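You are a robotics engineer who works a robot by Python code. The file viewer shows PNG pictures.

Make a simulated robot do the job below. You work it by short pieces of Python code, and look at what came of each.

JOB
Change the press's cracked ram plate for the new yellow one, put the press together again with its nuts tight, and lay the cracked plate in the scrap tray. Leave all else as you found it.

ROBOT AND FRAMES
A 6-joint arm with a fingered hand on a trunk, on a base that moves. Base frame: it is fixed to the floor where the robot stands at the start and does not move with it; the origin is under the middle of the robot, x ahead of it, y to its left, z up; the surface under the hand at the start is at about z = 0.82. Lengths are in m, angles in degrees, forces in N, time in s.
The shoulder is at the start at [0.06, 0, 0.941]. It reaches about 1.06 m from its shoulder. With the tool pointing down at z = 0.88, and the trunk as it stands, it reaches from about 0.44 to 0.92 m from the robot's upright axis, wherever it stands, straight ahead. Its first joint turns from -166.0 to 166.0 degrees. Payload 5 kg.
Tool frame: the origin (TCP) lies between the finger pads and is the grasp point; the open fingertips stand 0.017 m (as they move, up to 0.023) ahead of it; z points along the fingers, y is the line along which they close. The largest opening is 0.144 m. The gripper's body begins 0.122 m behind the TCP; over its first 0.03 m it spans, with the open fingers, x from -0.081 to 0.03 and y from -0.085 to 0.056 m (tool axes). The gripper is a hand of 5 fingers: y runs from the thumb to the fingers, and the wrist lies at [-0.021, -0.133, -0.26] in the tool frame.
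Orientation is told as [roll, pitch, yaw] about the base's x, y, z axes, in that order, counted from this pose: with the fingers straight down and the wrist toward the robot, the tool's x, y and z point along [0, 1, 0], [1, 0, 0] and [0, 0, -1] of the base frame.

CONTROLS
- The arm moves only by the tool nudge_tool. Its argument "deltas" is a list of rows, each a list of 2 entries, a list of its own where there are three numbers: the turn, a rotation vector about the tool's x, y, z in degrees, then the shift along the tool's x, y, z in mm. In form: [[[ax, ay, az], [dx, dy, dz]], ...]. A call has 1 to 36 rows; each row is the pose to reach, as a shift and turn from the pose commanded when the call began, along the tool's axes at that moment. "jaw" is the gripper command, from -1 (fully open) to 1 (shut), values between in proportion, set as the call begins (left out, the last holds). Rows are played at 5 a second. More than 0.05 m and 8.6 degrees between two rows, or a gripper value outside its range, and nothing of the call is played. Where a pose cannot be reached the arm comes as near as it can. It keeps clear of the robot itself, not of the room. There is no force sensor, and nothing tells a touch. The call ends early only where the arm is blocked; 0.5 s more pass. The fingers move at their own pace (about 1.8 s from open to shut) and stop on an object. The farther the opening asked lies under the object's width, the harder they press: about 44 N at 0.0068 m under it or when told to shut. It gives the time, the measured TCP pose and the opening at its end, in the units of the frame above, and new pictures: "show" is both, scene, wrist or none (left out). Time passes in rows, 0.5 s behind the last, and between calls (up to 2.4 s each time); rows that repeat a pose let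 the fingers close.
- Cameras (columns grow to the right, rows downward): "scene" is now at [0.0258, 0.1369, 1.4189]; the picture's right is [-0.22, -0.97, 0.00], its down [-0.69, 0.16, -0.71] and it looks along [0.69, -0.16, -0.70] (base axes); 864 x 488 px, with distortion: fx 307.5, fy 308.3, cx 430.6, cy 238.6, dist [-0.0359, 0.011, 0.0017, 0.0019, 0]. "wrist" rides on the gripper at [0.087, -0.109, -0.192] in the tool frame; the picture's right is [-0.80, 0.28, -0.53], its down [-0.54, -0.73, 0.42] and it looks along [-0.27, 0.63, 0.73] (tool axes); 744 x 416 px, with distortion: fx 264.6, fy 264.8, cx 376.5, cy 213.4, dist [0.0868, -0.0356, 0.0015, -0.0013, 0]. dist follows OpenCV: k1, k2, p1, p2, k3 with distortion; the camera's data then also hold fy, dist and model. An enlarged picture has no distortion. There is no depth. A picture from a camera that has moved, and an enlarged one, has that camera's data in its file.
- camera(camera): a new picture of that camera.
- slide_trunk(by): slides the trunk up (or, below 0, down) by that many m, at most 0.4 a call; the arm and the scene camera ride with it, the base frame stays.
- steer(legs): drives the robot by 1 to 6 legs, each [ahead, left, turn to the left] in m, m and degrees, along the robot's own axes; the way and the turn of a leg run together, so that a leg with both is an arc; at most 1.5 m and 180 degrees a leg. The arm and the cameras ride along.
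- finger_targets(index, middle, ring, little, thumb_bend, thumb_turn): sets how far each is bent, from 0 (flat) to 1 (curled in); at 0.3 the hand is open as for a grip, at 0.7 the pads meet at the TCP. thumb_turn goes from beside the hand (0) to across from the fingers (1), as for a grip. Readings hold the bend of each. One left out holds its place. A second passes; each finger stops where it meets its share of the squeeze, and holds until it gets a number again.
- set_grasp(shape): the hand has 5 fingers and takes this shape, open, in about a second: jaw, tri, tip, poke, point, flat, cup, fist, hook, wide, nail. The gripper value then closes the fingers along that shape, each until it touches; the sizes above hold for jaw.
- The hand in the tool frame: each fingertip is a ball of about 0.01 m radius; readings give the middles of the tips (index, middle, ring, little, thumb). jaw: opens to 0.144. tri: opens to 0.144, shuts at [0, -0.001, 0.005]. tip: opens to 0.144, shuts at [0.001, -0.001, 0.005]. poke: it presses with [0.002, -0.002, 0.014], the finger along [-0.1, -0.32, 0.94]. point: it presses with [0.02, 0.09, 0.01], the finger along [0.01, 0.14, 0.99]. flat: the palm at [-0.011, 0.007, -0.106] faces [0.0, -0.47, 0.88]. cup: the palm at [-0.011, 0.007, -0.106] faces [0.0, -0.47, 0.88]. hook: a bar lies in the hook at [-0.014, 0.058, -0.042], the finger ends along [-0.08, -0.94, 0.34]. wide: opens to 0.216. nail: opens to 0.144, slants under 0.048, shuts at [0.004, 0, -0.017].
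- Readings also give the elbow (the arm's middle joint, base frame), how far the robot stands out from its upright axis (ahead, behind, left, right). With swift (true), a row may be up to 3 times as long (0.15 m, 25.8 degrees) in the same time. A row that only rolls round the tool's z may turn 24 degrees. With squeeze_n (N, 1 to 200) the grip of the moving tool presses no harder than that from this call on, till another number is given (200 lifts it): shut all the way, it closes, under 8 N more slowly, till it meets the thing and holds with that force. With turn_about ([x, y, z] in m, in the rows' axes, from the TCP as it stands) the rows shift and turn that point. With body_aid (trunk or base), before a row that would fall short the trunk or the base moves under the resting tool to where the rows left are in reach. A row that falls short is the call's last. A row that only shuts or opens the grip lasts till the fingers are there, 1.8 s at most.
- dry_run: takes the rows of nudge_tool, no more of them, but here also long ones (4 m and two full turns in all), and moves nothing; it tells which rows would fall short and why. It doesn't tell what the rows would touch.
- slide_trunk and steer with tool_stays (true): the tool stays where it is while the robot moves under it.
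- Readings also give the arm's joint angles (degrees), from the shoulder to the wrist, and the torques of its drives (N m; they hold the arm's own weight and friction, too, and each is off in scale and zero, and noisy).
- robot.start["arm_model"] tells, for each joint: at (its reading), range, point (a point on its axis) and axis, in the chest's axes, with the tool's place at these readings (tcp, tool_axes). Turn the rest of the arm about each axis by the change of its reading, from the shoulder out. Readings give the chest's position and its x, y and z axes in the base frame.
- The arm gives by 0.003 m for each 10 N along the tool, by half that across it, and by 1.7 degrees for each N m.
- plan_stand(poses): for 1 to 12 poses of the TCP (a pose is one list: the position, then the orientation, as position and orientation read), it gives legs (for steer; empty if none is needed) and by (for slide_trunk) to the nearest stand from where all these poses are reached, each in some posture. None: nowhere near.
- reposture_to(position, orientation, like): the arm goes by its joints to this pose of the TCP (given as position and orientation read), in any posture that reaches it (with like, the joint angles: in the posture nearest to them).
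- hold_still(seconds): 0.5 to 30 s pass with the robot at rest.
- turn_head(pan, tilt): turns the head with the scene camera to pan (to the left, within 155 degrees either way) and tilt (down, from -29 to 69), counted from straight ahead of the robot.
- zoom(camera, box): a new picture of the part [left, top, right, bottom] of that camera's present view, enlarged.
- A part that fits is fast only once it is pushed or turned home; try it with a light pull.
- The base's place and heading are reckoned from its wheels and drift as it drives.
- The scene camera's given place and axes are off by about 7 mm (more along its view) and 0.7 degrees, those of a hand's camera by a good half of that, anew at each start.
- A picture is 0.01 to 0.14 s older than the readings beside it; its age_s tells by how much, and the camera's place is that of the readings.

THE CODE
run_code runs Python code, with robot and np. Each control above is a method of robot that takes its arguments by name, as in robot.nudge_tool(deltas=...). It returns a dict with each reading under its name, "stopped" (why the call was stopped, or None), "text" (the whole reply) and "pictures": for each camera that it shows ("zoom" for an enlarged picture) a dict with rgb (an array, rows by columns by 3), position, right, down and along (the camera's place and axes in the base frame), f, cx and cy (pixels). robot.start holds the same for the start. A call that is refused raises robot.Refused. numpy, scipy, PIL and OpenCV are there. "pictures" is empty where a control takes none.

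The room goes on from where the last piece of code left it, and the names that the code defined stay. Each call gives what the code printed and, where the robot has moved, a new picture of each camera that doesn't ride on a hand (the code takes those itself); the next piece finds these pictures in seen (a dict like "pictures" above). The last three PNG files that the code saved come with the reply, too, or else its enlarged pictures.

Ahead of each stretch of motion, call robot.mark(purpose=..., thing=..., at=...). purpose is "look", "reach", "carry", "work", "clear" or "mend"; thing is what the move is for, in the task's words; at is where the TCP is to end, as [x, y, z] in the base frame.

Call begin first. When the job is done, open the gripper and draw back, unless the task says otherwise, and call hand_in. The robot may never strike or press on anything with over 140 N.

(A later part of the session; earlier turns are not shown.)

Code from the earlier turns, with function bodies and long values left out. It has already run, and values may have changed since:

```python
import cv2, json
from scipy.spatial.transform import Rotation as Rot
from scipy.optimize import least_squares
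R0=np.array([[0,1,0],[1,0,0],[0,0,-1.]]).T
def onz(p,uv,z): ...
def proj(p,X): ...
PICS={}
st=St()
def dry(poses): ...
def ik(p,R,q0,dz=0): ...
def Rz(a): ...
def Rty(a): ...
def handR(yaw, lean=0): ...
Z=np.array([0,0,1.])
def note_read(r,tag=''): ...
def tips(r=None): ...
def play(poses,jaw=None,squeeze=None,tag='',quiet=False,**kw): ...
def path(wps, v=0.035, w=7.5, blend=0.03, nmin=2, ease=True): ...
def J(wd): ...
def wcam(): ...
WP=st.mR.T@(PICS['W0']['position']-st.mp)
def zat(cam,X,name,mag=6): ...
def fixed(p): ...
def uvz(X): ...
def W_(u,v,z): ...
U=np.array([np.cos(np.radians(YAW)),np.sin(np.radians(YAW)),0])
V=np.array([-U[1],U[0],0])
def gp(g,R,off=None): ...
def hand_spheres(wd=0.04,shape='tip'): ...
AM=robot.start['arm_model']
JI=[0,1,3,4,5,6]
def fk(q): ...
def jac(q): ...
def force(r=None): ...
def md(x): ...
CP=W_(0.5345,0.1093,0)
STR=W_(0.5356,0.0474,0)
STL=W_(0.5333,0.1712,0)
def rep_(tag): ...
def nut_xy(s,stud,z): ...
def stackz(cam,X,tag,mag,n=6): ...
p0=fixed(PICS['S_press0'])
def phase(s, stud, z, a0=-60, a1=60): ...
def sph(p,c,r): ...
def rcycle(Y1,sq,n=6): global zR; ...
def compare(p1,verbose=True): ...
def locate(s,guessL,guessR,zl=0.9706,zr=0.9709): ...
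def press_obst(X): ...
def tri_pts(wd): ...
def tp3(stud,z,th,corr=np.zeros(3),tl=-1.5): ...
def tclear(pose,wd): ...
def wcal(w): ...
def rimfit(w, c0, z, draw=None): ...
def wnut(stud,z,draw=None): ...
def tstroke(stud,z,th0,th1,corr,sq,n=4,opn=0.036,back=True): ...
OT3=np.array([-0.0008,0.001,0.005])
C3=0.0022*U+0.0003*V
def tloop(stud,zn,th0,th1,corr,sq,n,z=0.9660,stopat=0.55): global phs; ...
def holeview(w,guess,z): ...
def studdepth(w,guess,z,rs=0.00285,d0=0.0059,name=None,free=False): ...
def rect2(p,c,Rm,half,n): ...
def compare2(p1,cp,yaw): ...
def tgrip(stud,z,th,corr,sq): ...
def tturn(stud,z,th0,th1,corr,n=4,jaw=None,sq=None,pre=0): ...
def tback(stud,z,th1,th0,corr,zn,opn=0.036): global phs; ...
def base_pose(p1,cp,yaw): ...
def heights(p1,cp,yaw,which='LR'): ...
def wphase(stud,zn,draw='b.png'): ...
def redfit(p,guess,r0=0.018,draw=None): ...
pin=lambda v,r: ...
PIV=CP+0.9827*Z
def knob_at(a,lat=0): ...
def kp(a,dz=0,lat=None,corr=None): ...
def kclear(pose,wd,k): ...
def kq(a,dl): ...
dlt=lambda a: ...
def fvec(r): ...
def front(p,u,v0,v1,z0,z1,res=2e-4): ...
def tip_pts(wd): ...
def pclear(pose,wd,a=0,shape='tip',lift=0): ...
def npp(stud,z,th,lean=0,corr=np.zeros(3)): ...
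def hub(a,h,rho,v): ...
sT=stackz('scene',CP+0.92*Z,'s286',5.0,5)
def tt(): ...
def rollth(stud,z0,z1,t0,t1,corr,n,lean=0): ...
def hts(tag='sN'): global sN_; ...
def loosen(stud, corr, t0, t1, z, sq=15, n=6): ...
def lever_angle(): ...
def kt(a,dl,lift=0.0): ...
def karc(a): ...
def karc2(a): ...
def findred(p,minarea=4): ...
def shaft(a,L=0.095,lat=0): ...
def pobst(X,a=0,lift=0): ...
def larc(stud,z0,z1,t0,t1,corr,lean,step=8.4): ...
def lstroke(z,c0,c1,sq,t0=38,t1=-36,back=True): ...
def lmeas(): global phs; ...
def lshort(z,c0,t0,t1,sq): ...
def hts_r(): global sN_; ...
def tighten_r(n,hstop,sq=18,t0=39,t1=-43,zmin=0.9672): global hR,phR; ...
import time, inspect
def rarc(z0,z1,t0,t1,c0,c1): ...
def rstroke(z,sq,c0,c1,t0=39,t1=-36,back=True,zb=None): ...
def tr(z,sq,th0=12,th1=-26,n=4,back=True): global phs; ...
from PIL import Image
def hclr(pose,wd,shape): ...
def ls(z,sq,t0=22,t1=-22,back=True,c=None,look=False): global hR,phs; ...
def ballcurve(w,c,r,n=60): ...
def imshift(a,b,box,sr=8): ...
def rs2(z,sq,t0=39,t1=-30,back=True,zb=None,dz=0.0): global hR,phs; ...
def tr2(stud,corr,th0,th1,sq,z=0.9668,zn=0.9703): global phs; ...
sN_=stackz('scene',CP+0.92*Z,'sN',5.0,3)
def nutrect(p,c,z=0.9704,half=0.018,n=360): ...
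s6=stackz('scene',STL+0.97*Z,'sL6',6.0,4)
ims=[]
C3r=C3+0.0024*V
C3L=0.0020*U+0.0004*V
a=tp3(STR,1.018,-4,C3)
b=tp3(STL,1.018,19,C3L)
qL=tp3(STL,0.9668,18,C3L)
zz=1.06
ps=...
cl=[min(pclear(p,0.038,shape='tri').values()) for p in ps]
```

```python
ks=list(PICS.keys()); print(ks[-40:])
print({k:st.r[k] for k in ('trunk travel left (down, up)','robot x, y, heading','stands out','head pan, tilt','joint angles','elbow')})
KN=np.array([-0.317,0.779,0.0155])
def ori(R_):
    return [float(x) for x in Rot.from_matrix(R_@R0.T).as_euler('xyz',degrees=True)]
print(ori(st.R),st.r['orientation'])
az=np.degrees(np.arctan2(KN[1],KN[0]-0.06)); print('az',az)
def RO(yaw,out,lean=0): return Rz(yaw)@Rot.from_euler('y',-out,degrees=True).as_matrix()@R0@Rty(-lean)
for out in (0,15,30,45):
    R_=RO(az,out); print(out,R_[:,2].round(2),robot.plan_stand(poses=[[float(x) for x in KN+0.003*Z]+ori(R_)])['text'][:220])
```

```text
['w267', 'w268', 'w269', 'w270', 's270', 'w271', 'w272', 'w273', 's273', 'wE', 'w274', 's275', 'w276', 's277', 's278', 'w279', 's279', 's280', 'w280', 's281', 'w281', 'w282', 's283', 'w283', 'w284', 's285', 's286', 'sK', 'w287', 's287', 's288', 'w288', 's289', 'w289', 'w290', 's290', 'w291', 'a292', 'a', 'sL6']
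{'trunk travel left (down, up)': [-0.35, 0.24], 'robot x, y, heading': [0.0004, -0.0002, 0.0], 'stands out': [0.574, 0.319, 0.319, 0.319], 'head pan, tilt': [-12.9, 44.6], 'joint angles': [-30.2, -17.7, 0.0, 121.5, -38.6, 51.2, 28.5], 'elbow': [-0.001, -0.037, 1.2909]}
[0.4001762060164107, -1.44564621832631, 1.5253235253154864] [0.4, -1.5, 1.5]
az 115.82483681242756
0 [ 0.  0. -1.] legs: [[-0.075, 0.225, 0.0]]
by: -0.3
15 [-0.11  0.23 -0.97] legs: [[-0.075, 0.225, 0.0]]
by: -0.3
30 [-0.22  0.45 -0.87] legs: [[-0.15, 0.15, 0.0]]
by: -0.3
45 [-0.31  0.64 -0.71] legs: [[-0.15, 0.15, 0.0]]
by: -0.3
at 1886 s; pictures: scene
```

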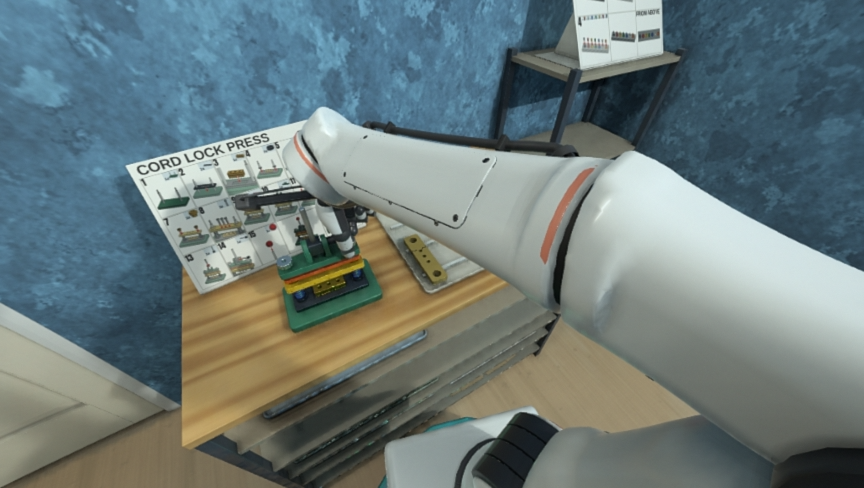

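```python
ims=[]
for k in ('s288','w288','s289','w289','w290','s290','w291','s287'):
    p=PICS[k]; print(k,p['rgb'].shape,np.round(p['position'],2),np.round(p['along'],2),round(p['f']))
    im=cv2.resize(p['rgb'],(744,416)).copy(); cv2.putText(im,k,(10,30),0,1,(255,255,0),2); ims.append(im)
Image.fromarray(np.vstack([np.hstack(ims[i:i+2]) for i in (0,2,4,6)])).save('a.png')
print(robot.start['arm_model'])
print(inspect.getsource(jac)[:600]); print([n for n in ('fk','ik','FK','IK','fkq') if n in globals()])
```

```text
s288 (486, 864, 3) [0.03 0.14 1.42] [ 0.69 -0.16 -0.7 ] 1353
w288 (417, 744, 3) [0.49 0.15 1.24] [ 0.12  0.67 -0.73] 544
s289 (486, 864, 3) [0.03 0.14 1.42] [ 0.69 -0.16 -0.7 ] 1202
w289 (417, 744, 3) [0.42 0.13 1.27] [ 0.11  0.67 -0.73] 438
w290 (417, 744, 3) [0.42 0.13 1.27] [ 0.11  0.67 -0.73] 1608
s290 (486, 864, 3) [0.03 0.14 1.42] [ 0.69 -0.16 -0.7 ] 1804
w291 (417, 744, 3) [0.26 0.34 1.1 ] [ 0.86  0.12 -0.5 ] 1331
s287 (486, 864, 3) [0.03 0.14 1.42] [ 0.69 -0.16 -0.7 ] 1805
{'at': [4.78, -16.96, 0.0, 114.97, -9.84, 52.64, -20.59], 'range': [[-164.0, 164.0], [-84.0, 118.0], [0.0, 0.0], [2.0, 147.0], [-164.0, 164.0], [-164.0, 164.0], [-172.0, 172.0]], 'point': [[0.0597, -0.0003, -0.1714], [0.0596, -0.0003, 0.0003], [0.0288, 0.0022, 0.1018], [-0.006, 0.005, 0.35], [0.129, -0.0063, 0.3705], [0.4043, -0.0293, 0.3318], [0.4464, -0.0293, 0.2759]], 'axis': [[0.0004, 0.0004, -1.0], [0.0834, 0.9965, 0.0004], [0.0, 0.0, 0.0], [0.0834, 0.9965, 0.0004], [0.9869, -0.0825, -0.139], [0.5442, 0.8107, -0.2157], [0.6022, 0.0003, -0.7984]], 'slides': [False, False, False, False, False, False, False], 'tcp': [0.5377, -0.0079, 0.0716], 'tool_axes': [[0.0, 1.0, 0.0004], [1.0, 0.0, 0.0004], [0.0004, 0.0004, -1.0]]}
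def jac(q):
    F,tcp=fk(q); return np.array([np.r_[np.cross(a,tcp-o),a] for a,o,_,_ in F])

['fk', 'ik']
at 1886 s; pictures: a.png
```

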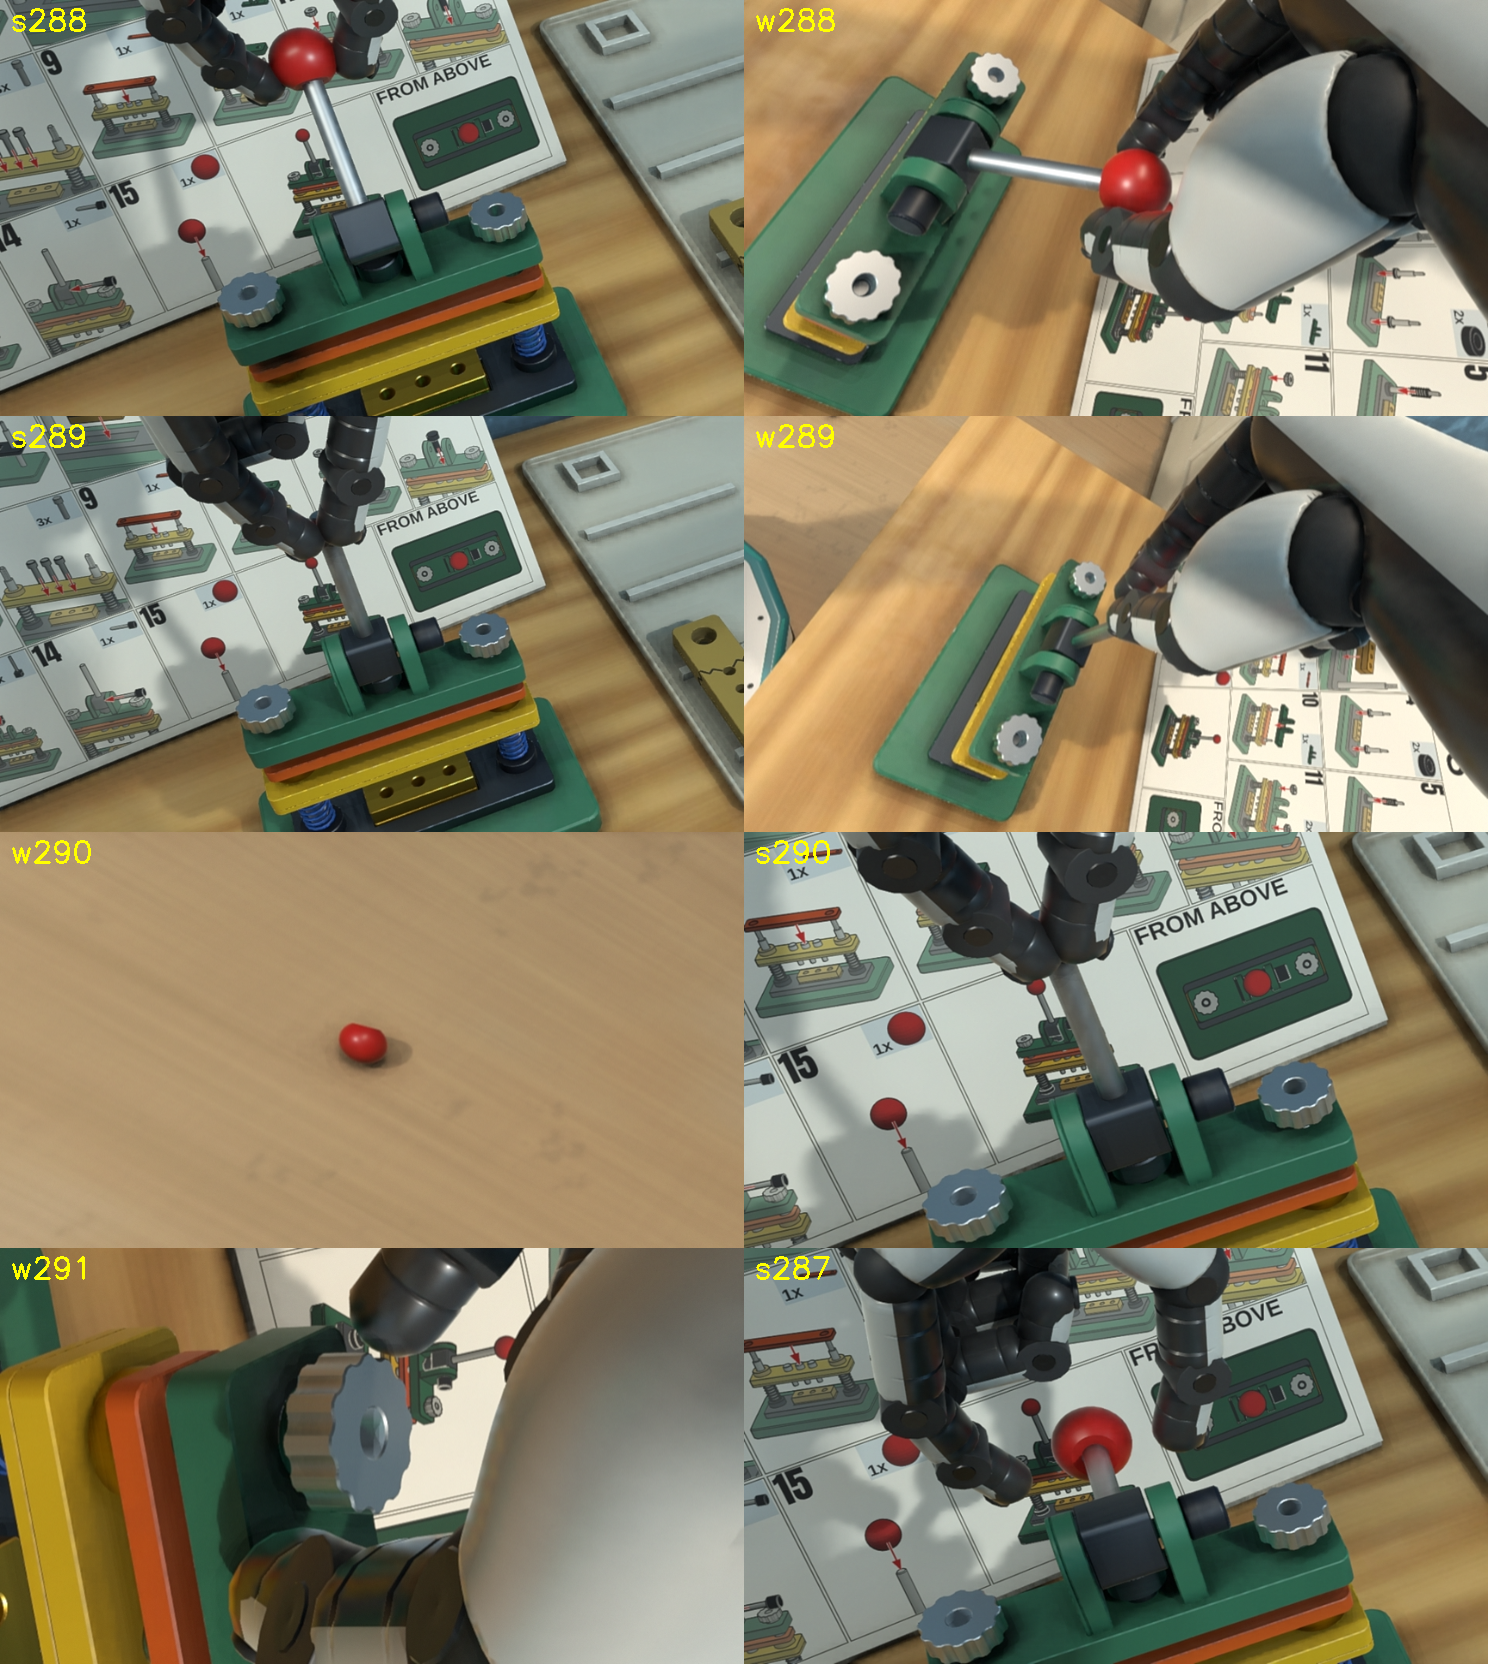

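```python
print(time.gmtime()[3:5])
up=(np.array([0.44,0.20,1.16]),handR(22))
ps=path([(st.p+0.06*Z,st.R),(st.p+0.15*Z-0.02*U,handR(10)),up],v=0.035,blend=0.03)
print([min(pclear(p,0.038,shape='tri').values()) for p in ps])
robot.mark(purpose='mend',thing='lever knob on the floor',at=[float(x) for x in up[0]])
play(ps,quiet=True)
sK0=stackz('scene',CP+0.97*Z,'sK0',4.0,3)
for g in (STL,STR):
    c=nut_xy(sK0,g,0.9704); c,ph=rimfit(sK0,c,0.9704); print(uvz(c).round(4),'phase %.1f'%ph)
sF0=robot.camera(camera='scene')['pictures']['scene']
r=robot.turn_head(pan=112,tilt=58); note_read(r); st.scam=r['pictures']['scene']; sF=r['pictures']['scene']
print(proj(sF,KN))
sKn=stackz('scene',KN,'sKn',6.0,4)
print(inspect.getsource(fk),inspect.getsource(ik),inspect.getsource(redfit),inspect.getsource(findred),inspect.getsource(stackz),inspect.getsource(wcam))
```

```text
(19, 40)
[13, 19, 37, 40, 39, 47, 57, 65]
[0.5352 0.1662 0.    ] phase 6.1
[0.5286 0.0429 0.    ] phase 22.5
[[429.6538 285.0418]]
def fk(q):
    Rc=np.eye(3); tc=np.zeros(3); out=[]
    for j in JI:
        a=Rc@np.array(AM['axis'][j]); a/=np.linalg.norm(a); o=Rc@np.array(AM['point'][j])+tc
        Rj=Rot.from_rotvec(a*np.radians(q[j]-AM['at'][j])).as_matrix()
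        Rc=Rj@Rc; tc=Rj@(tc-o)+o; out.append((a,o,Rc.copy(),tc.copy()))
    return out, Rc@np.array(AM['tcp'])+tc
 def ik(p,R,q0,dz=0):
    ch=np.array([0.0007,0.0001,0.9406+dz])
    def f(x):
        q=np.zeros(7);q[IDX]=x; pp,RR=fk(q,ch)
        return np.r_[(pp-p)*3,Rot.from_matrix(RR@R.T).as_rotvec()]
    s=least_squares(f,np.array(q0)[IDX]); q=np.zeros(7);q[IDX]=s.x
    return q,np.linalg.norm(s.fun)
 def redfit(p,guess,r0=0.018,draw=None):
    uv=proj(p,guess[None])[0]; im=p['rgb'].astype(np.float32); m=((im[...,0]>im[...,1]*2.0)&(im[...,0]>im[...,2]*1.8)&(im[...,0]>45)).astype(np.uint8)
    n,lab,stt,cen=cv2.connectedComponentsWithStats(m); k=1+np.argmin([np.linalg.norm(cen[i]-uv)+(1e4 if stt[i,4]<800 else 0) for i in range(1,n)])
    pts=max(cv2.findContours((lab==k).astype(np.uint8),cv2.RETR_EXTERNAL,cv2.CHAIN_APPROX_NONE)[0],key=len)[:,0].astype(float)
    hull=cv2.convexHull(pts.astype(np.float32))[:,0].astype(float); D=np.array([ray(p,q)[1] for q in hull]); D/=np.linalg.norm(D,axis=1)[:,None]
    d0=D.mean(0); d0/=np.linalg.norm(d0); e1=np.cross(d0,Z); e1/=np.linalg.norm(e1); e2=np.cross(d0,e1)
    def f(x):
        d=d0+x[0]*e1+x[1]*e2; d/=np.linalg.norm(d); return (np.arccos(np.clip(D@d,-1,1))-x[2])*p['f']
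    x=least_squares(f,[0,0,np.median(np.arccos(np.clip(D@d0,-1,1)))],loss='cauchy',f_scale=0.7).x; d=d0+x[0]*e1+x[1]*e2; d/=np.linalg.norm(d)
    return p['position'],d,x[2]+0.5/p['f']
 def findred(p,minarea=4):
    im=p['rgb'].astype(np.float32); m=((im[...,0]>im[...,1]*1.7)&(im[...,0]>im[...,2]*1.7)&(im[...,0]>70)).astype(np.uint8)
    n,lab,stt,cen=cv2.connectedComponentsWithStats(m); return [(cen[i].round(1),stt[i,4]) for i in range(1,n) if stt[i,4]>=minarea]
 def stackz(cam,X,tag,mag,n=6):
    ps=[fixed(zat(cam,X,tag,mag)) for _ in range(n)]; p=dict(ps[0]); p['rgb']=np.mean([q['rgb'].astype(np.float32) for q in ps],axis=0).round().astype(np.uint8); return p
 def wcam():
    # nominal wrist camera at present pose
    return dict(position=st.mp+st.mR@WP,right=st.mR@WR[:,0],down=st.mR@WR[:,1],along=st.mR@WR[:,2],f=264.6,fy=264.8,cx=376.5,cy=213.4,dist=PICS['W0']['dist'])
at 1890 s; pictures: scene, sK0.png, sKn.png
```

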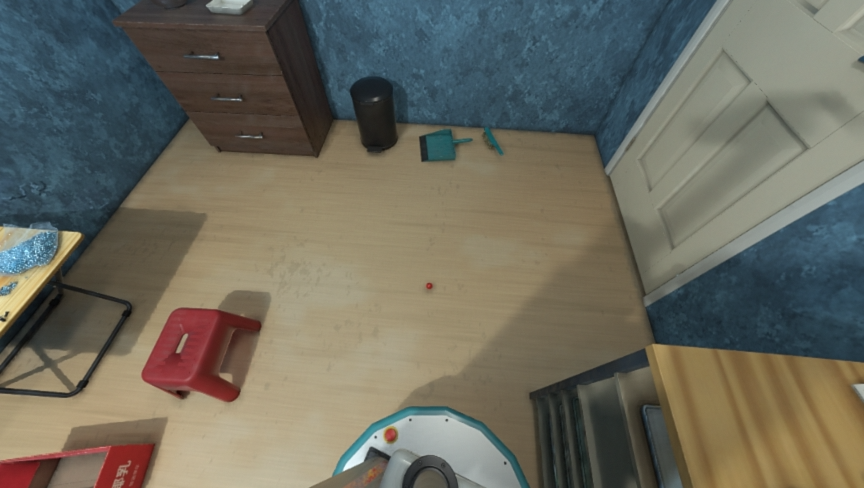

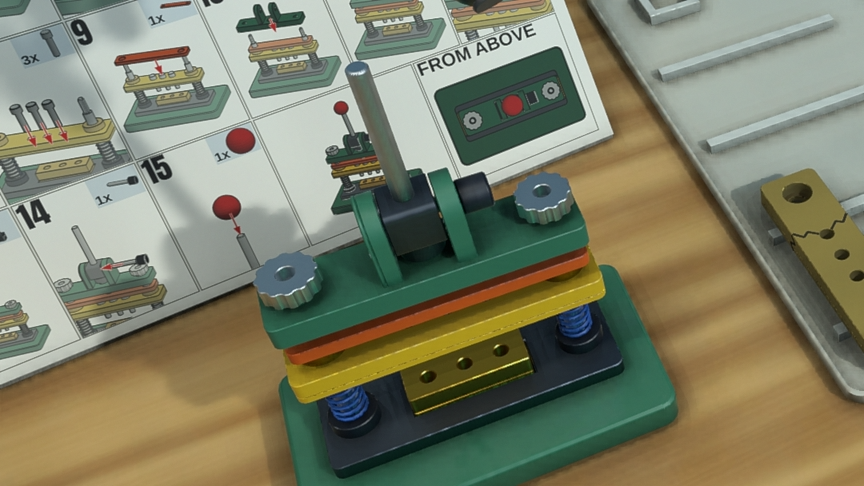

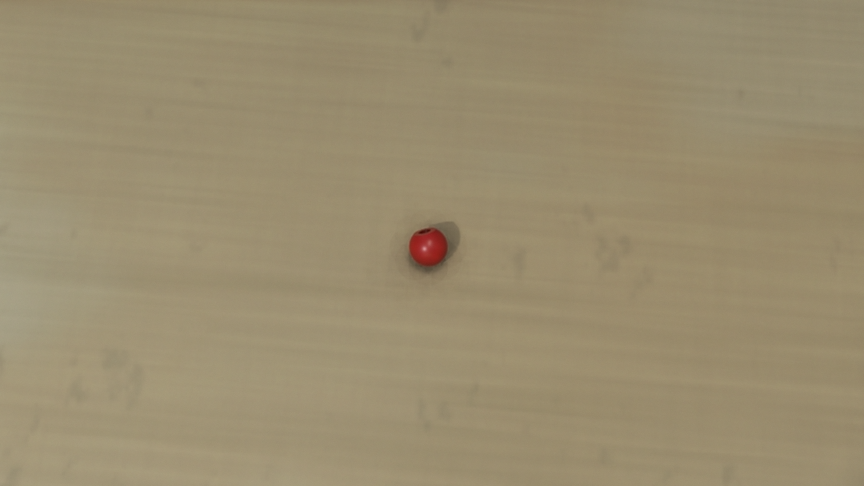

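```python
sKn=stackz('scene',KN,'sKn',6.0,10)
def crop(p,X,half,sc,g=0.7):
    u,v=proj(p,X)[0]; M=np.array([[sc,0,-sc*(u-half)],[0,sc,-sc*(v-half)]],float); n=int(2*half*sc)
    im=cv2.warpAffine(p['rgb'],M,(n,n),flags=cv2.INTER_CUBIC); return np.ascontiguousarray((255*(im/255.)**g).astype(np.uint8)),M
def circ3(c,n,r,k=48):
    n=n/np.linalg.norm(n); e1=np.cross(n,[0.3,0.5,0.81]); e1/=np.linalg.norm(e1); e2=np.cross(n,e1); a=np.linspace(0,2*np.pi,k); return c+r*(np.outer(np.cos(a),e1)+np.outer(np.sin(a),e2))
def drawk(p,c,h,half,sc,d=0.0130,rk=0.0158,g=0.7,extra=()):
    im,M=crop(p,c,half,sc,g); raw=im.copy()
    for X,col in [(ballcurve(p,c,rk),(0,255,0)),(circ3(c+d*h,h,np.sqrt(rk**2-d**2)),(255,255,0)),(circ3(c+d*h,h,0.0048),(0,255,255))]+list(extra):
        uv=proj(p,X)@M[:,:2].T+M[:,2]; cv2.polylines(im,[np.round(uv*8).astype(np.int32)],False,col,1,cv2.LINE_AA,3)
    return np.hstack([raw,im])
o,d,ang=redfit(sKn,KN); KN=o+d*(0.0158-o[2])/d[2]; print(KN,'r',ang*np.linalg.norm(KN-o),'view el',np.degrees(np.arcsin(d[2])),'az',np.degrees(np.arctan2(d[1],d[0])))
def hv(az,el): az,el=np.radians([az,el]); return np.array([np.cos(el)*np.cos(az),np.cos(el)*np.sin(az),np.sin(el)])
w290=fixed(PICS['w290']); o2,d2,a2=redfit(w290,KN); K2=o2+d2*(0.0158-o2[2])/d2[2]; print(K2)
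h0=hv(135,43)
Image.fromarray(np.vstack([drawk(sKn,KN,h0,26,10),drawk(w290,K2,h0,32.5,8)])).save('a.png')
```

```text
[-0.31    0.7779  0.0158] r 0.015367057596494241 view el -66.57017623171326 az 111.85101015926661
[-0.3132  0.7798  0.0158]
at 1890 s; pictures: sKn.png, a.png
```

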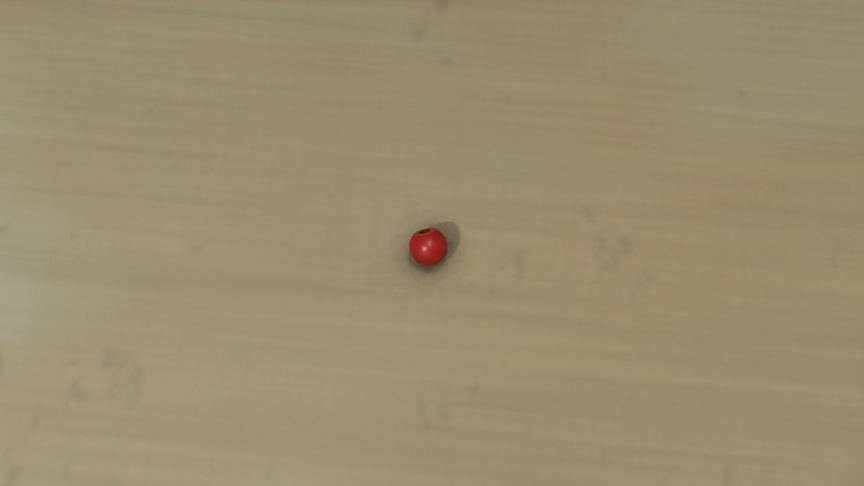

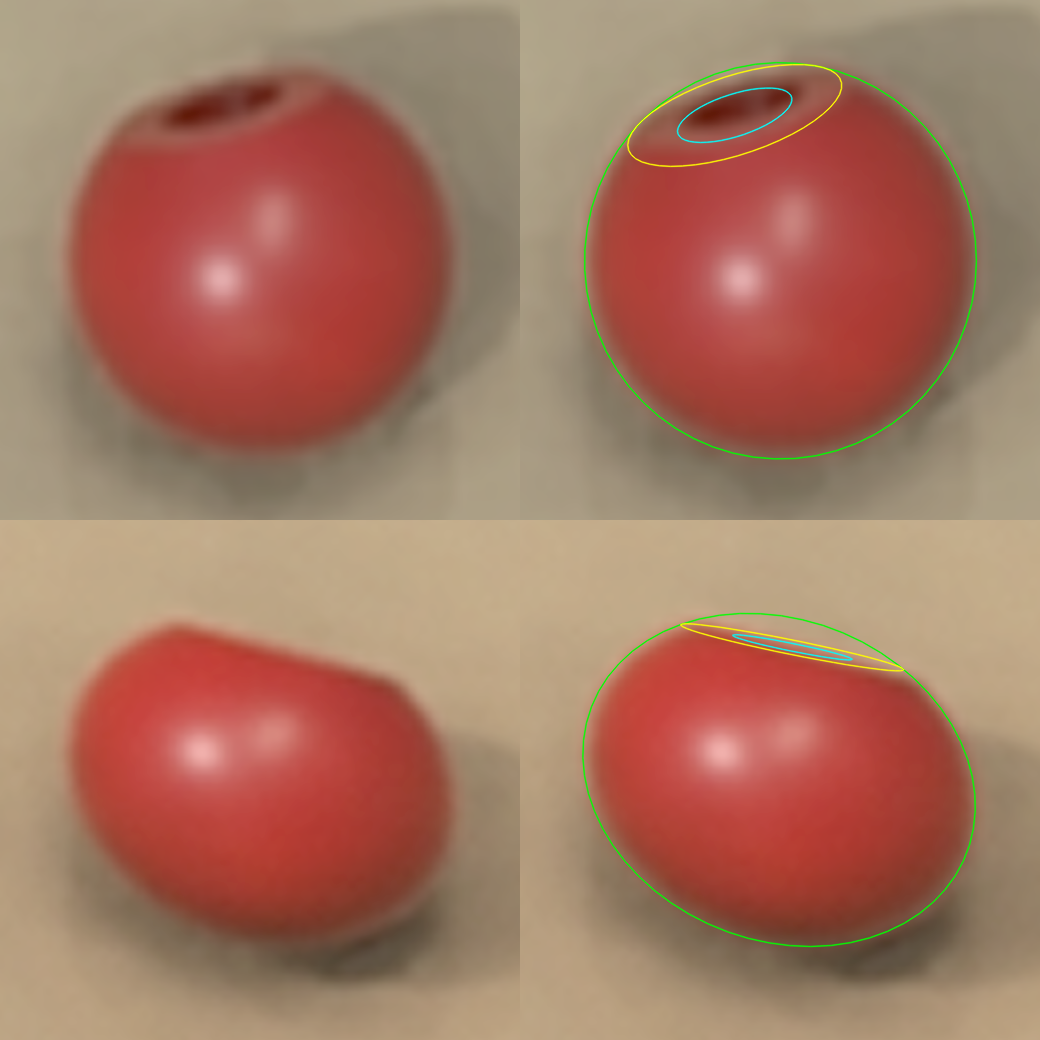

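```python
print(JI,st.r['chest position'],st.r['chest axes'])
TA=np.array(AM['tool_axes']).T; CH0=np.array(st.r['chest position']); RG=np.array(AM['range'])[JI]
def fk2(q6,ch,Rb=np.eye(3)):
    q=np.zeros(7); q[JI]=q6; F_,t=fk(q); return ch+Rb@t,Rb@F_[-1][2]@TA,[ch+Rb@f[1] for f in F_]
def ik2(p,R_,q0,ch,Rb=np.eye(3)):
    def f(x):
        pp,RR,_=fk2(x,ch,Rb); return np.r_[(pp-p)*3,Rot.from_matrix(RR@R_.T).as_rotvec()]
    s=least_squares(f,np.clip(q0,RG[:,0]+1.1,RG[:,1]-1.1),bounds=(RG[:,0]+1,RG[:,1]-1),max_nfev=40,x_scale=50); return s.x,np.linalg.norm(s.fun)
def qnow(): return np.array(st.r['joint angles'])[JI]
print(fk2(qnow(),CH0)[0],st.mp)
rng=np.random.default_rng(0)
def iks(p,R_,ch,n=10):
    out=[]; az_=np.degrees(np.arctan2(p[1]-ch[1],p[0]-ch[0]-0.06))
    for i in range(n):
        q0=np.array([-az_,rng.uniform(-20,90),rng.uniform(40,130),rng.uniform(-150,150),rng.uniform(-120,120),rng.uniform(-160,160)])
        q,e=ik2(p,R_,q0,ch)
        if e<2e-3 and not any(np.abs(q-o).max()<3 for o in out): out.append(q)
    return out
hK=hv(130,38)
def Rgrasp(az,out,side):
    z=hv(az,out-90); x=hK-z*(hK@z); x=side*x/np.linalg.norm(x); return np.c_[x,np.cross(z,x),z]
S_,r_s=hand_spheres(0.045,'tri'); S2_,r2_=hand_spheres(0.045,'tip')
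import time as _t; t0=_t.time()
for side in (1,-1):
  for out in (35,45,55):
    R_=Rgrasp(130,out,side); p=KN-R_@np.array([0,0,0.005])
    print('side',side,'out',out,'floor clr tri %.0f tip %.0f'%(((p+S_@R_.T)[:,2]-r_s).min()*1000,((p+S2_@R_.T)[:,2]-r2_).min()*1000),'cam z %.3f'%(p+R_@WP)[2],'wrist',(p+R_@[-0.021,-0.133,-0.26]).round(2))
    if out==45:
      for sh in ([-0.1,0.15],[-0.15,0.25],[-0.1,0.3]):
        print('   ',sh,[q.round(0).tolist() for q in iks(p,R_,CH0+np.r_[sh,-0.33],6)])
print(_t.time()-t0)
```

```text
[0, 1, 3, 4, 5, 6] [0.0014, 0.0033, 0.9417] [[1.0, 0.0, -0.0001], [0.0, 1.0, -0.0007], [0.0001, 0.0007, 1.0]]
[0.4383 0.2024 1.1632] [0.4372 0.2007 1.1624]
side 1 out 35 floor clr tri -4 tip 5 cam z 0.226 wrist [-0.3   0.56  0.22]
side 1 out 45 floor clr tri -6 tip 2 cam z 0.216 wrist [-0.28  0.54  0.19]
    [-0.1, 0.15] [[-122.0, 88.0, 84.0, -152.0, 57.0, -143.0], [-122.0, 88.0, 84.0, 59.0, -57.0, 67.0]]
    [-0.15, 0.25] [[-124.0, 86.0, 102.0, 58.0, -72.0, 84.0]]
    [-0.1, 0.3] [[-136.0, 86.0, 102.0, -151.0, 71.0, -133.0], [-136.0, 86.0, 102.0, 69.0, -71.0, 86.0]]
side 1 out 55 floor clr tri -12 tip -12 cam z 0.200 wrist [-0.26  0.52  0.15]
side -1 out 35 floor clr tri 0 tip 5 cam z 0.125 wrist [-0.12  0.76  0.24]
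side -1 out 45 floor clr tri -1 tip 5 cam z 0.092 wrist [-0.1   0.73  0.22]
    [-0.1, 0.15] [[-96.0, 92.0, 60.0, -83.0, -66.0, -7.0], [-96.0, 92.0, 60.0, 61.0, 66.0, 138.0]]
    [-0.15, 0.25] [[-91.0, 84.0, 84.0, -76.0, -65.0, -27.0], [-91.0, 84.0, 84.0, 68.0, 65.0, 118.0]]
    [-0.1, 0.3] [[-98.0, 82.0, 93.0, -65.0, -64.0, -35.0], [-98.0, 82.0, 93.0, 80.0, 64.0, 110.0]]
side -1 out 55 floor clr tri -2 tip 4 cam z 0.056 wrist [-0.08  0.71  0.18]
2.5683393478393555
at 1890 s; pictures: none, as the robot has not moved
```

```python
KS=PIV+0.0915*Z
def Rfin(ht,psi):
    # hole (tool vector ht) straight down, tool z toward azimuth psi
    ht=ht/np.linalg.norm(ht); e=np.array([0,0,1.])-ht*ht[2]; e/=np.linalg.norm(e); A=np.c_[ht,e,np.cross(ht,e)]
    ew=hv(psi,0); B=np.c_[-Z,ew,np.cross(-Z,ew)]; return B@A.T
t0=_t.time()
for side in (1,-1):
    ht=Rgrasp(130,42,side).T@hK; print('side',side,ht.round(2))
    for sh in ([-0.15,0.2,0.0],[0,0,0.0]):
        for psi in (-40,-10,20,50,80):
            R_=Rfin(ht,psi); p=KS+0.01*Z-R_@np.array([0,0,0.005]); sol=iks(p,R_,CH0+np.array(sh),6)
            print('   ',sh,psi,'wrist',(p+R_@[-0.021,-0.133,-0.26]).round(2),[q.round(0).astype(int).tolist() for q in sol])
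print(_t.time()-t0)
```

```text
side 1 [1.   0.   0.07]
    [-0.15, 0.2, 0.0] -40 wrist [0.19 0.32 1.12] [[-23, -18, 137, -142, 42, 41], [-23, -18, 137, 59, -42, -118]]
    [-0.15, 0.2, 0.0] -10 wrist [0.2  0.17 1.12] [[7, -21, 140, -45, -48, -27], [7, -21, 140, 110, 48, 128]]
    [-0.15, 0.2, 0.0] 20 wrist [0.28 0.04 1.12] [[24, -2, 122, 62, 97, 123], [24, -2, 122, -59, -97, 2]]
    [-0.15, 0.2, 0.0] 50 wrist [ 0.41 -0.03  1.12] [[25, 21, 94, -49, -140, 29], [25, 21, 94, 24, 140, 102]]
    [-0.15, 0.2, 0.0] 80 wrist [ 0.56 -0.03  1.12] []
    [0, 0, 0.0] -40 wrist [0.19 0.32 1.12] [[-68, -11, 131, 108, -85, -122], [-68, -11, 131, -122, 85, 9]]
    [0, 0, 0.0] -10 wrist [0.2  0.17 1.12] []
    [0, 0, 0.0] 20 wrist [0.28 0.04 1.12] []
    [0, 0, 0.0] 50 wrist [ 0.41 -0.03  1.12] [[6, -10, 130, -58, -111, 8], [6, -10, 130, 50, 111, 116]]
    [0, 0, 0.0] 80 wrist [ 0.56 -0.03  1.12] [[3, 14, 104, 7, 154, 85], [3, 14, 104, -43, -154, 36]]
side -1 [-1.   -0.    0.07]
    [-0.15, 0.2, 0.0] -40 wrist [0.36 0.53 1.08] [[-36, 24, 96, 158, -139, 83], [-36, 24, 96, -128, 139, 157]]
    [-0.15, 0.2, 0.0] -10 wrist [0.24 0.43 1.08] [[-35, 1, 125, 118, -98, 64]]
    [-0.15, 0.2, 0.0] 20 wrist [0.18 0.29 1.08] [[-18, -18, 144, 67, -54, 62], [-18, -18, 144, -142, 54, -147]]
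    [-0.15, 0.2, 0.0] 50 wrist [0.21 0.14 1.08] [[13, -15, 141, -29, -47, 132], [13, -15, 141, 126, 47, -73]]
    [-0.15, 0.2, 0.0] 80 wrist [0.3  0.02 1.08] [[26, 6, 120, 76, 84, -64], [26, 6, 120, -56, -84, 165]]
    [0, 0, 0.0] -40 wrist [0.36 0.53 1.08] []
    [0, 0, 0.0] -10 wrist [0.24 0.43 1.08] [[-67, 11, 114, 160, -138, 88], [-67, 11, 114, -126, 138, 163]]
    [0, 0, 0.0] 20 wrist [0.18 0.29 1.08] [[-67, -13, 140, 120, -100, 65]]
    [0, 0, 0.0] 50 wrist [0.21 0.14 1.08] []
    [0, 0, 0.0] 80 wrist [0.3  0.02 1.08] []
10.189767837524414
at 1890 s; pictures: none, as the robot has not moved
```

```python
SH=np.array([-0.16,0.08,0])
def Rg2(h,out,roll):
    az_=np.degrees(np.arctan2(h[1],h[0])); z=hv(az_,out-90); x=h-z*(h@z); x/=np.linalg.norm(x); return np.c_[x,np.cross(z,x),z]@Rot.from_euler('z',-roll,degrees=True).as_matrix()
def floorclr(pose,wd):
    S,r=tri_pts(wd); S2,r2=hand_spheres(wd,'tri'); m=S2[:,2]<-0.045; X=pose[0]+np.vstack([S,S2[m]])@pose[1].T; d=X[:,2]-np.r_[r,r2[m]]; k=np.argmin(d); return round(d[k]*1000,1),(np.vstack([S,S2[m]])[k]*1000).round(0).tolist()
for roll_ in (0,8,14):
  for out in (32,38,44):
    R_=Rg2(hK,out,roll_); pg=gp(KN+0.0035*Z,R_,OT3); print(roll_,out,(R_.T@hK).round(2),floorclr(pg,0.044),floorclr(pg,0.027))
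RG_=Rg2(hK,38,10); pg=gp(KN+0.0035*Z,RG_,OT3)
qg,e=ik2(pg[0],RG_,np.array([-120,86,90,58,-60,70]),CH0+SH-0.33*Z); print('grasp',qg.round(0),e)
qh,e=ik2(pg[0]+0.33*Z+0.30*Z,RG_,qg,CH0+SH); print('hover',qh.round(0),e)
q0=qnow()
for t in np.linspace(0,1,9):
    p_,R_,O_=fk2(q0+(qh-q0)*t,CH0+SH); print(round(t,2),uvz(p_).round(2),'wrist',uvz(O_[4]).round(2),'elbow',O_[2].round(2))
ht=RG_.T@hK
for psi in (5,20,30):
    R_=Rfin(ht,psi); p=KS+0.02*Z-R_@OT3; print(psi,[a_.round(0) for a_ in ik2(p,R_,np.array([20,-2,122,-59,-97,2]),CH0+SH)])
print('bench corner',uvz(onz(sF,(647,347),0.82)).round(3),onz(sF,(647,347),0.82).round(3))
```

```text
0 32 [ 0.99  0.   -0.1 ] (np.float64(-1.4), [-17.0, 32.0, 18.0]) (np.float64(-1.4), [-17.0, 23.0, 18.0])
0 38 [ 1. -0. -0.] (np.float64(-2.0), [-17.0, 32.0, 18.0]) (np.float64(-2.0), [-17.0, 23.0, 18.0])
0 44 [0.99 0.   0.1 ] (np.float64(-2.4), [-17.0, 32.0, 18.0]) (np.float64(-2.4), [-17.0, 23.0, 18.0])
8 32 [ 0.98  0.14 -0.1 ] (np.float64(1.0), [-17.0, 32.0, 18.0]) (np.float64(0.3), [-17.0, 23.0, 18.0])
8 38 [ 0.99  0.14 -0.  ] (np.float64(0.7), [-17.0, 32.0, 18.0]) (np.float64(-0.0), [-17.0, 23.0, 18.0])
8 44 [0.98 0.14 0.1 ] (np.float64(0.6), [-17.0, 32.0, 18.0]) (np.float64(-0.2), [-17.0, 23.0, 18.0])
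14 32 [ 0.96  0.24 -0.1 ] (np.float64(1.3), [-5.0, -34.0, 16.0]) (np.float64(1.7), [-17.0, 23.0, 18.0])
14 38 [ 0.97  0.24 -0.  ] (np.float64(1.0), [-5.0, -34.0, 16.0]) (np.float64(1.6), [-17.0, 23.0, 18.0])
14 44 [0.96 0.24 0.1 ] (np.float64(0.7), [-5.0, -34.0, 16.0]) (np.float64(1.6), [-17.0, 23.0, 18.0])
grasp [-112.   87.   78.   47.  -50.   51.] 6.3220807275116734e-15
hover [-112.   43.  109.   55.  -38.   33.] 1.0131719963862586e-13
0.0 [0.35 0.19 1.16] wrist [0.22 0.16 1.42] elbow [-0.18  0.04  1.28]
0.12 [0.39 0.32 1.12] wrist [0.27 0.23 1.37] elbow [-0.14  0.05  1.29]
0.25 [0.39 0.45 1.06] wrist [0.29 0.32 1.3 ] elbow [-0.1   0.09  1.3 ]
0.38 [0.36 0.58 1.01] wrist [0.27 0.41 1.23] elbow [-0.07  0.13  1.29]
0.5 [0.29 0.69 0.94] wrist [0.23 0.5  1.15] elbow [-0.06  0.18  1.28]
0.62 [0.21 0.78 0.88] wrist [0.16 0.56 1.07] elbow [-0.07  0.23  1.27]
0.75 [0.11 0.83 0.8 ] wrist [0.08 0.61 0.99] elbow [-0.1   0.28  1.24]
0.88 [0.02 0.85 0.73] wrist [-0.02  0.62  0.91] elbow [-0.14  0.31  1.21]
1.0 [-0.07  0.83  0.65] wrist [-0.11  0.6   0.83] elbow [-0.2   0.33  1.18]
5 [array([ -4., -15., 133., -53., -49., -31.]), np.float64(0.0)]
20 [array([  6.,  -7., 126., -61., -74., -16.]), np.float64(0.0)]
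30 [array([ 10.,  -0., 118., -63., -90.,  -9.]), np.float64(0.0)]
bench corner [0.368 0.402 0.82 ] [0.234 0.492 0.82 ]
at 1890 s; pictures: none, as the robot has not moved
```

```python
print(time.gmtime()[3:5])
def sync(r):
    note_read(r); st.p=st.mp.copy(); st.R=st.mR.copy()
    if r['pictures'].get('scene') is not None: st.scam=r['pictures']['scene']
    print(r['stopped'],np.round(st.mp,3),r['joint angles'],r['robot x, y, heading'],r['trunk travel left (down, up)'])
def q7(q6): q=np.zeros(7); q[JI]=q6; return [float(x) for x in q]
RG_=Rg2(hK,38,12); pg=gp(KN+0.0035*Z,RG_,OT3)
robot.mark(purpose='mend',thing='lever knob on the floor',at=[float(x) for x in pg[0]])
sync(robot.steer(legs=[[-0.16,0.08,0]]))
ph_=pg[0]+0.33*Z+0.20*Z
qh,e=ik2(ph_,RG_,qg,np.array(st.r['chest position'])); print(qh.round(0),e)
try:
    sync(robot.reposture_to(position=[float(x) for x in ph_],orientation=ori(RG_),like=q7(qh)))
    ok=True
except robot.Refused as ex:
    print('refused',ex); ok=False
```

```text
(19, 44)
None [0.277 0.28  1.161] [-26.7, -21.9, 0.0, 97.7, -26.0, 79.6, -17.6] [-0.1579, 0.0822, -0.3] [-0.35, 0.24]
[-111.   57.  103.   47.  -46.   44.] 5.316880283054599e-11
None [-0.31   0.774  0.554] [-110.9, 56.5, 0.0, 103.7, 46.6, -45.5, 44.9] [-0.158, 0.0823, -0.3] [-0.35, 0.24]
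at 1897 s; pictures: scene
```

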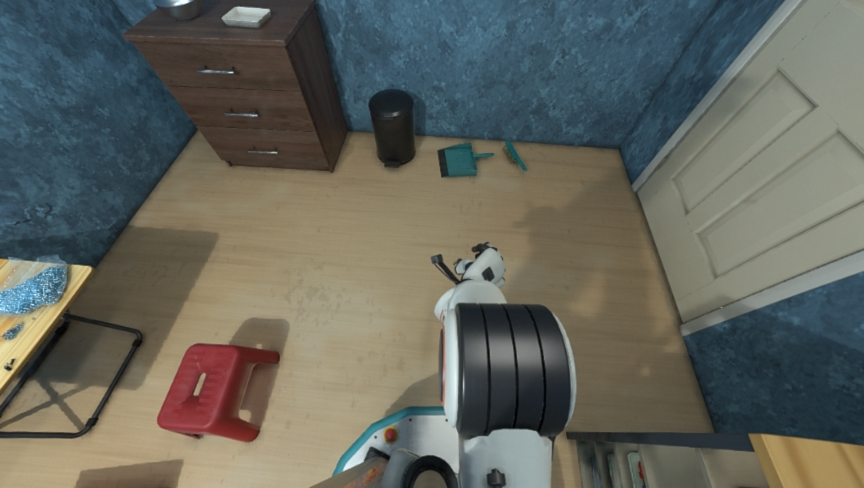

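```python
sync(robot.slide_trunk(by=-0.33))
wf=robot.camera(camera='wrist')['pictures']['wrist']; Image.fromarray(wf['rgb']).save('b.png'); print(findred(wf,10),proj(wcam(),KN))
RKB=0.0155
def wz(X,tag,mag,n=3):
    ps=[zat('wrist',X,tag,mag) for _ in range(n)]; p=wcal(ps[0]); p['rgb']=np.mean([q['rgb'].astype(np.float32) for q in ps],axis=0).round().astype(np.uint8); return p
w1=wz(KN,'w293',5)
o,d,ang=redfit(w1,KN); K1=o+d*(RKB-o[2])/d[2]; print(K1,'r',ang*np.linalg.norm(K1-o),'dist',np.linalg.norm(K1-o))
Image.fromarray(drawk(w1,K1,hK,70,4,d=0.0128,rk=RKB)).save('a.png')
```

```text
None [-0.31   0.775  0.225] [-110.8, 56.9, 0.0, 103.4, 46.5, -45.5, 45.0] [-0.158, 0.0823, -0.3] [-0.02, 0.57]
[(array([373.5, 358.3]), np.int32(472))] [[377.8527 361.768 ]]
[-0.3109  0.7794  0.0155] r 0.015543490382895648 dist 0.42316453321122943
at 1902 s; pictures: scene, b.png, w293.png, a.png
```

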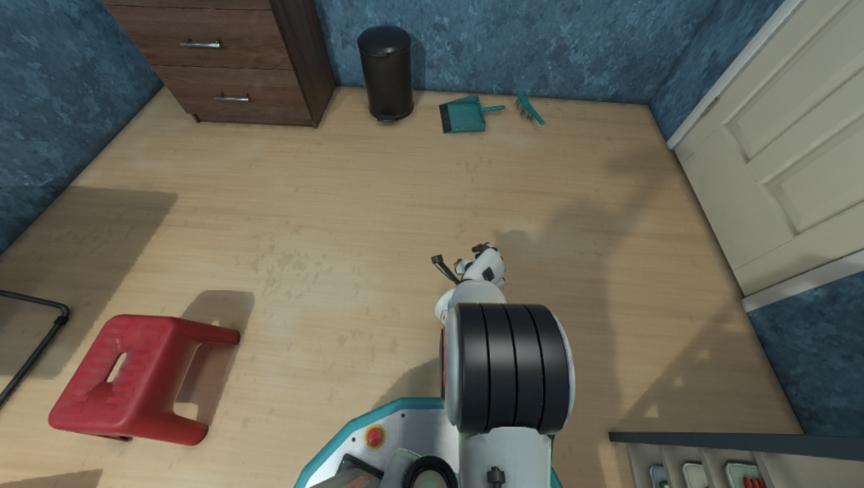

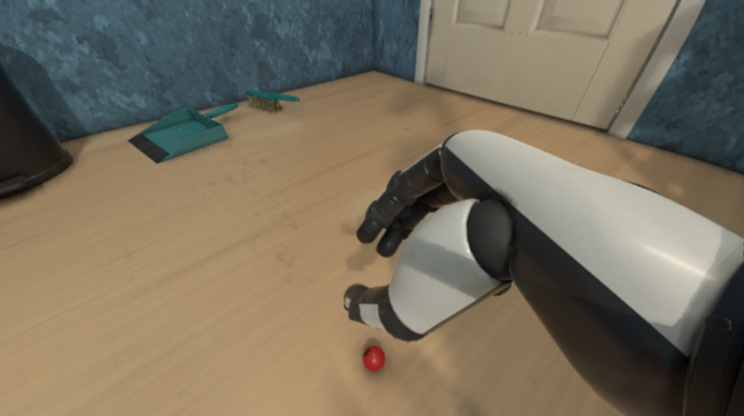

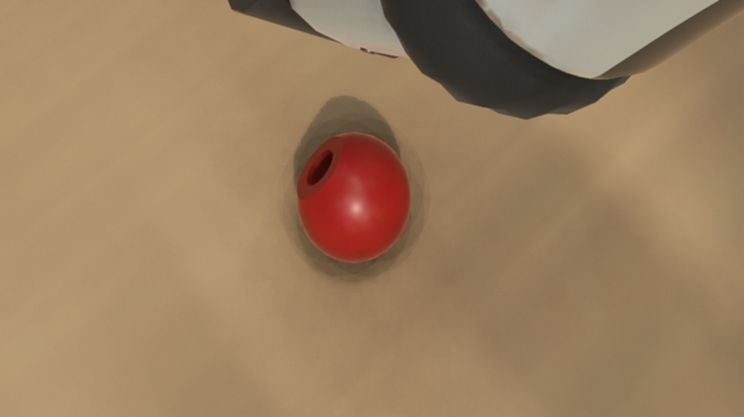

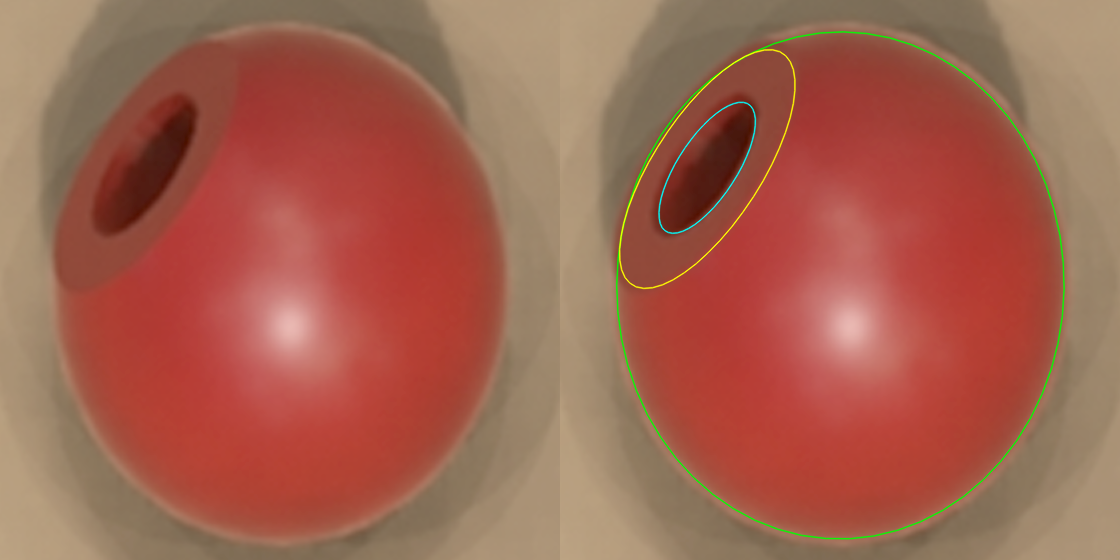

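```python
RKB=0.016; K1=o+d*(RKB-o[2])/d[2]
pg=gp(K1+0.0035*Z,RG_,OT3); pre=(pg[0]-0.028*RG_[:,2]+0.018*Z,RG_)
ps=path([pre],v=0.04); print(dry(ps+[pg])[:100])
robot.mark(purpose='mend',thing='lever knob on the floor',at=[float(x) for x in pg[0]])
play(ps,jaw=J(0.048),quiet=True); print(st.mp-st.p,st.r['joint angles'],(tips()*1000).round(1)[[0,1,4]].tolist())
w2=wz(K1,'w294',5)
o2,d2,ang=redfit(w2,K1); K2=o2+d2*(RKB-o2[2])/d2[2]; print(K1,K2,'r',ang*np.linalg.norm(K2-o2))
A_=sum(np.eye(3)-np.outer(x,x) for x in (d,d2)); print('triangulated',np.linalg.solve(A_,sum((np.eye(3)-np.outer(x,x))@y for x,y in ((d,o),(d2,o2)))))
Image.fromarray(drawk(w2,K2,hK,90,3.2,d=0.013,rk=RKB)).save('a.png')
```

```text
every row is in reach
fingertips at the last pose, as now bent (base frame): [[-0.301, 0.807, 0.03],
[ 0.0005  0.0019 -0.0025] [-110.3, 81.0, 0.0, 86.9, 43.9, -53.8, 53.3] [[11.3, 33.6, 5.6], [-12.7, 33.5, 5.2], [0.4, -35.4, 4.6]]
[-0.311   0.7792  0.016 ] [-0.3105  0.7777  0.016 ] r 0.015257291759160725
triangulated [-0.3101  0.7807  0.0115]
at 1904 s; pictures: scene, w294.png, a.png
```

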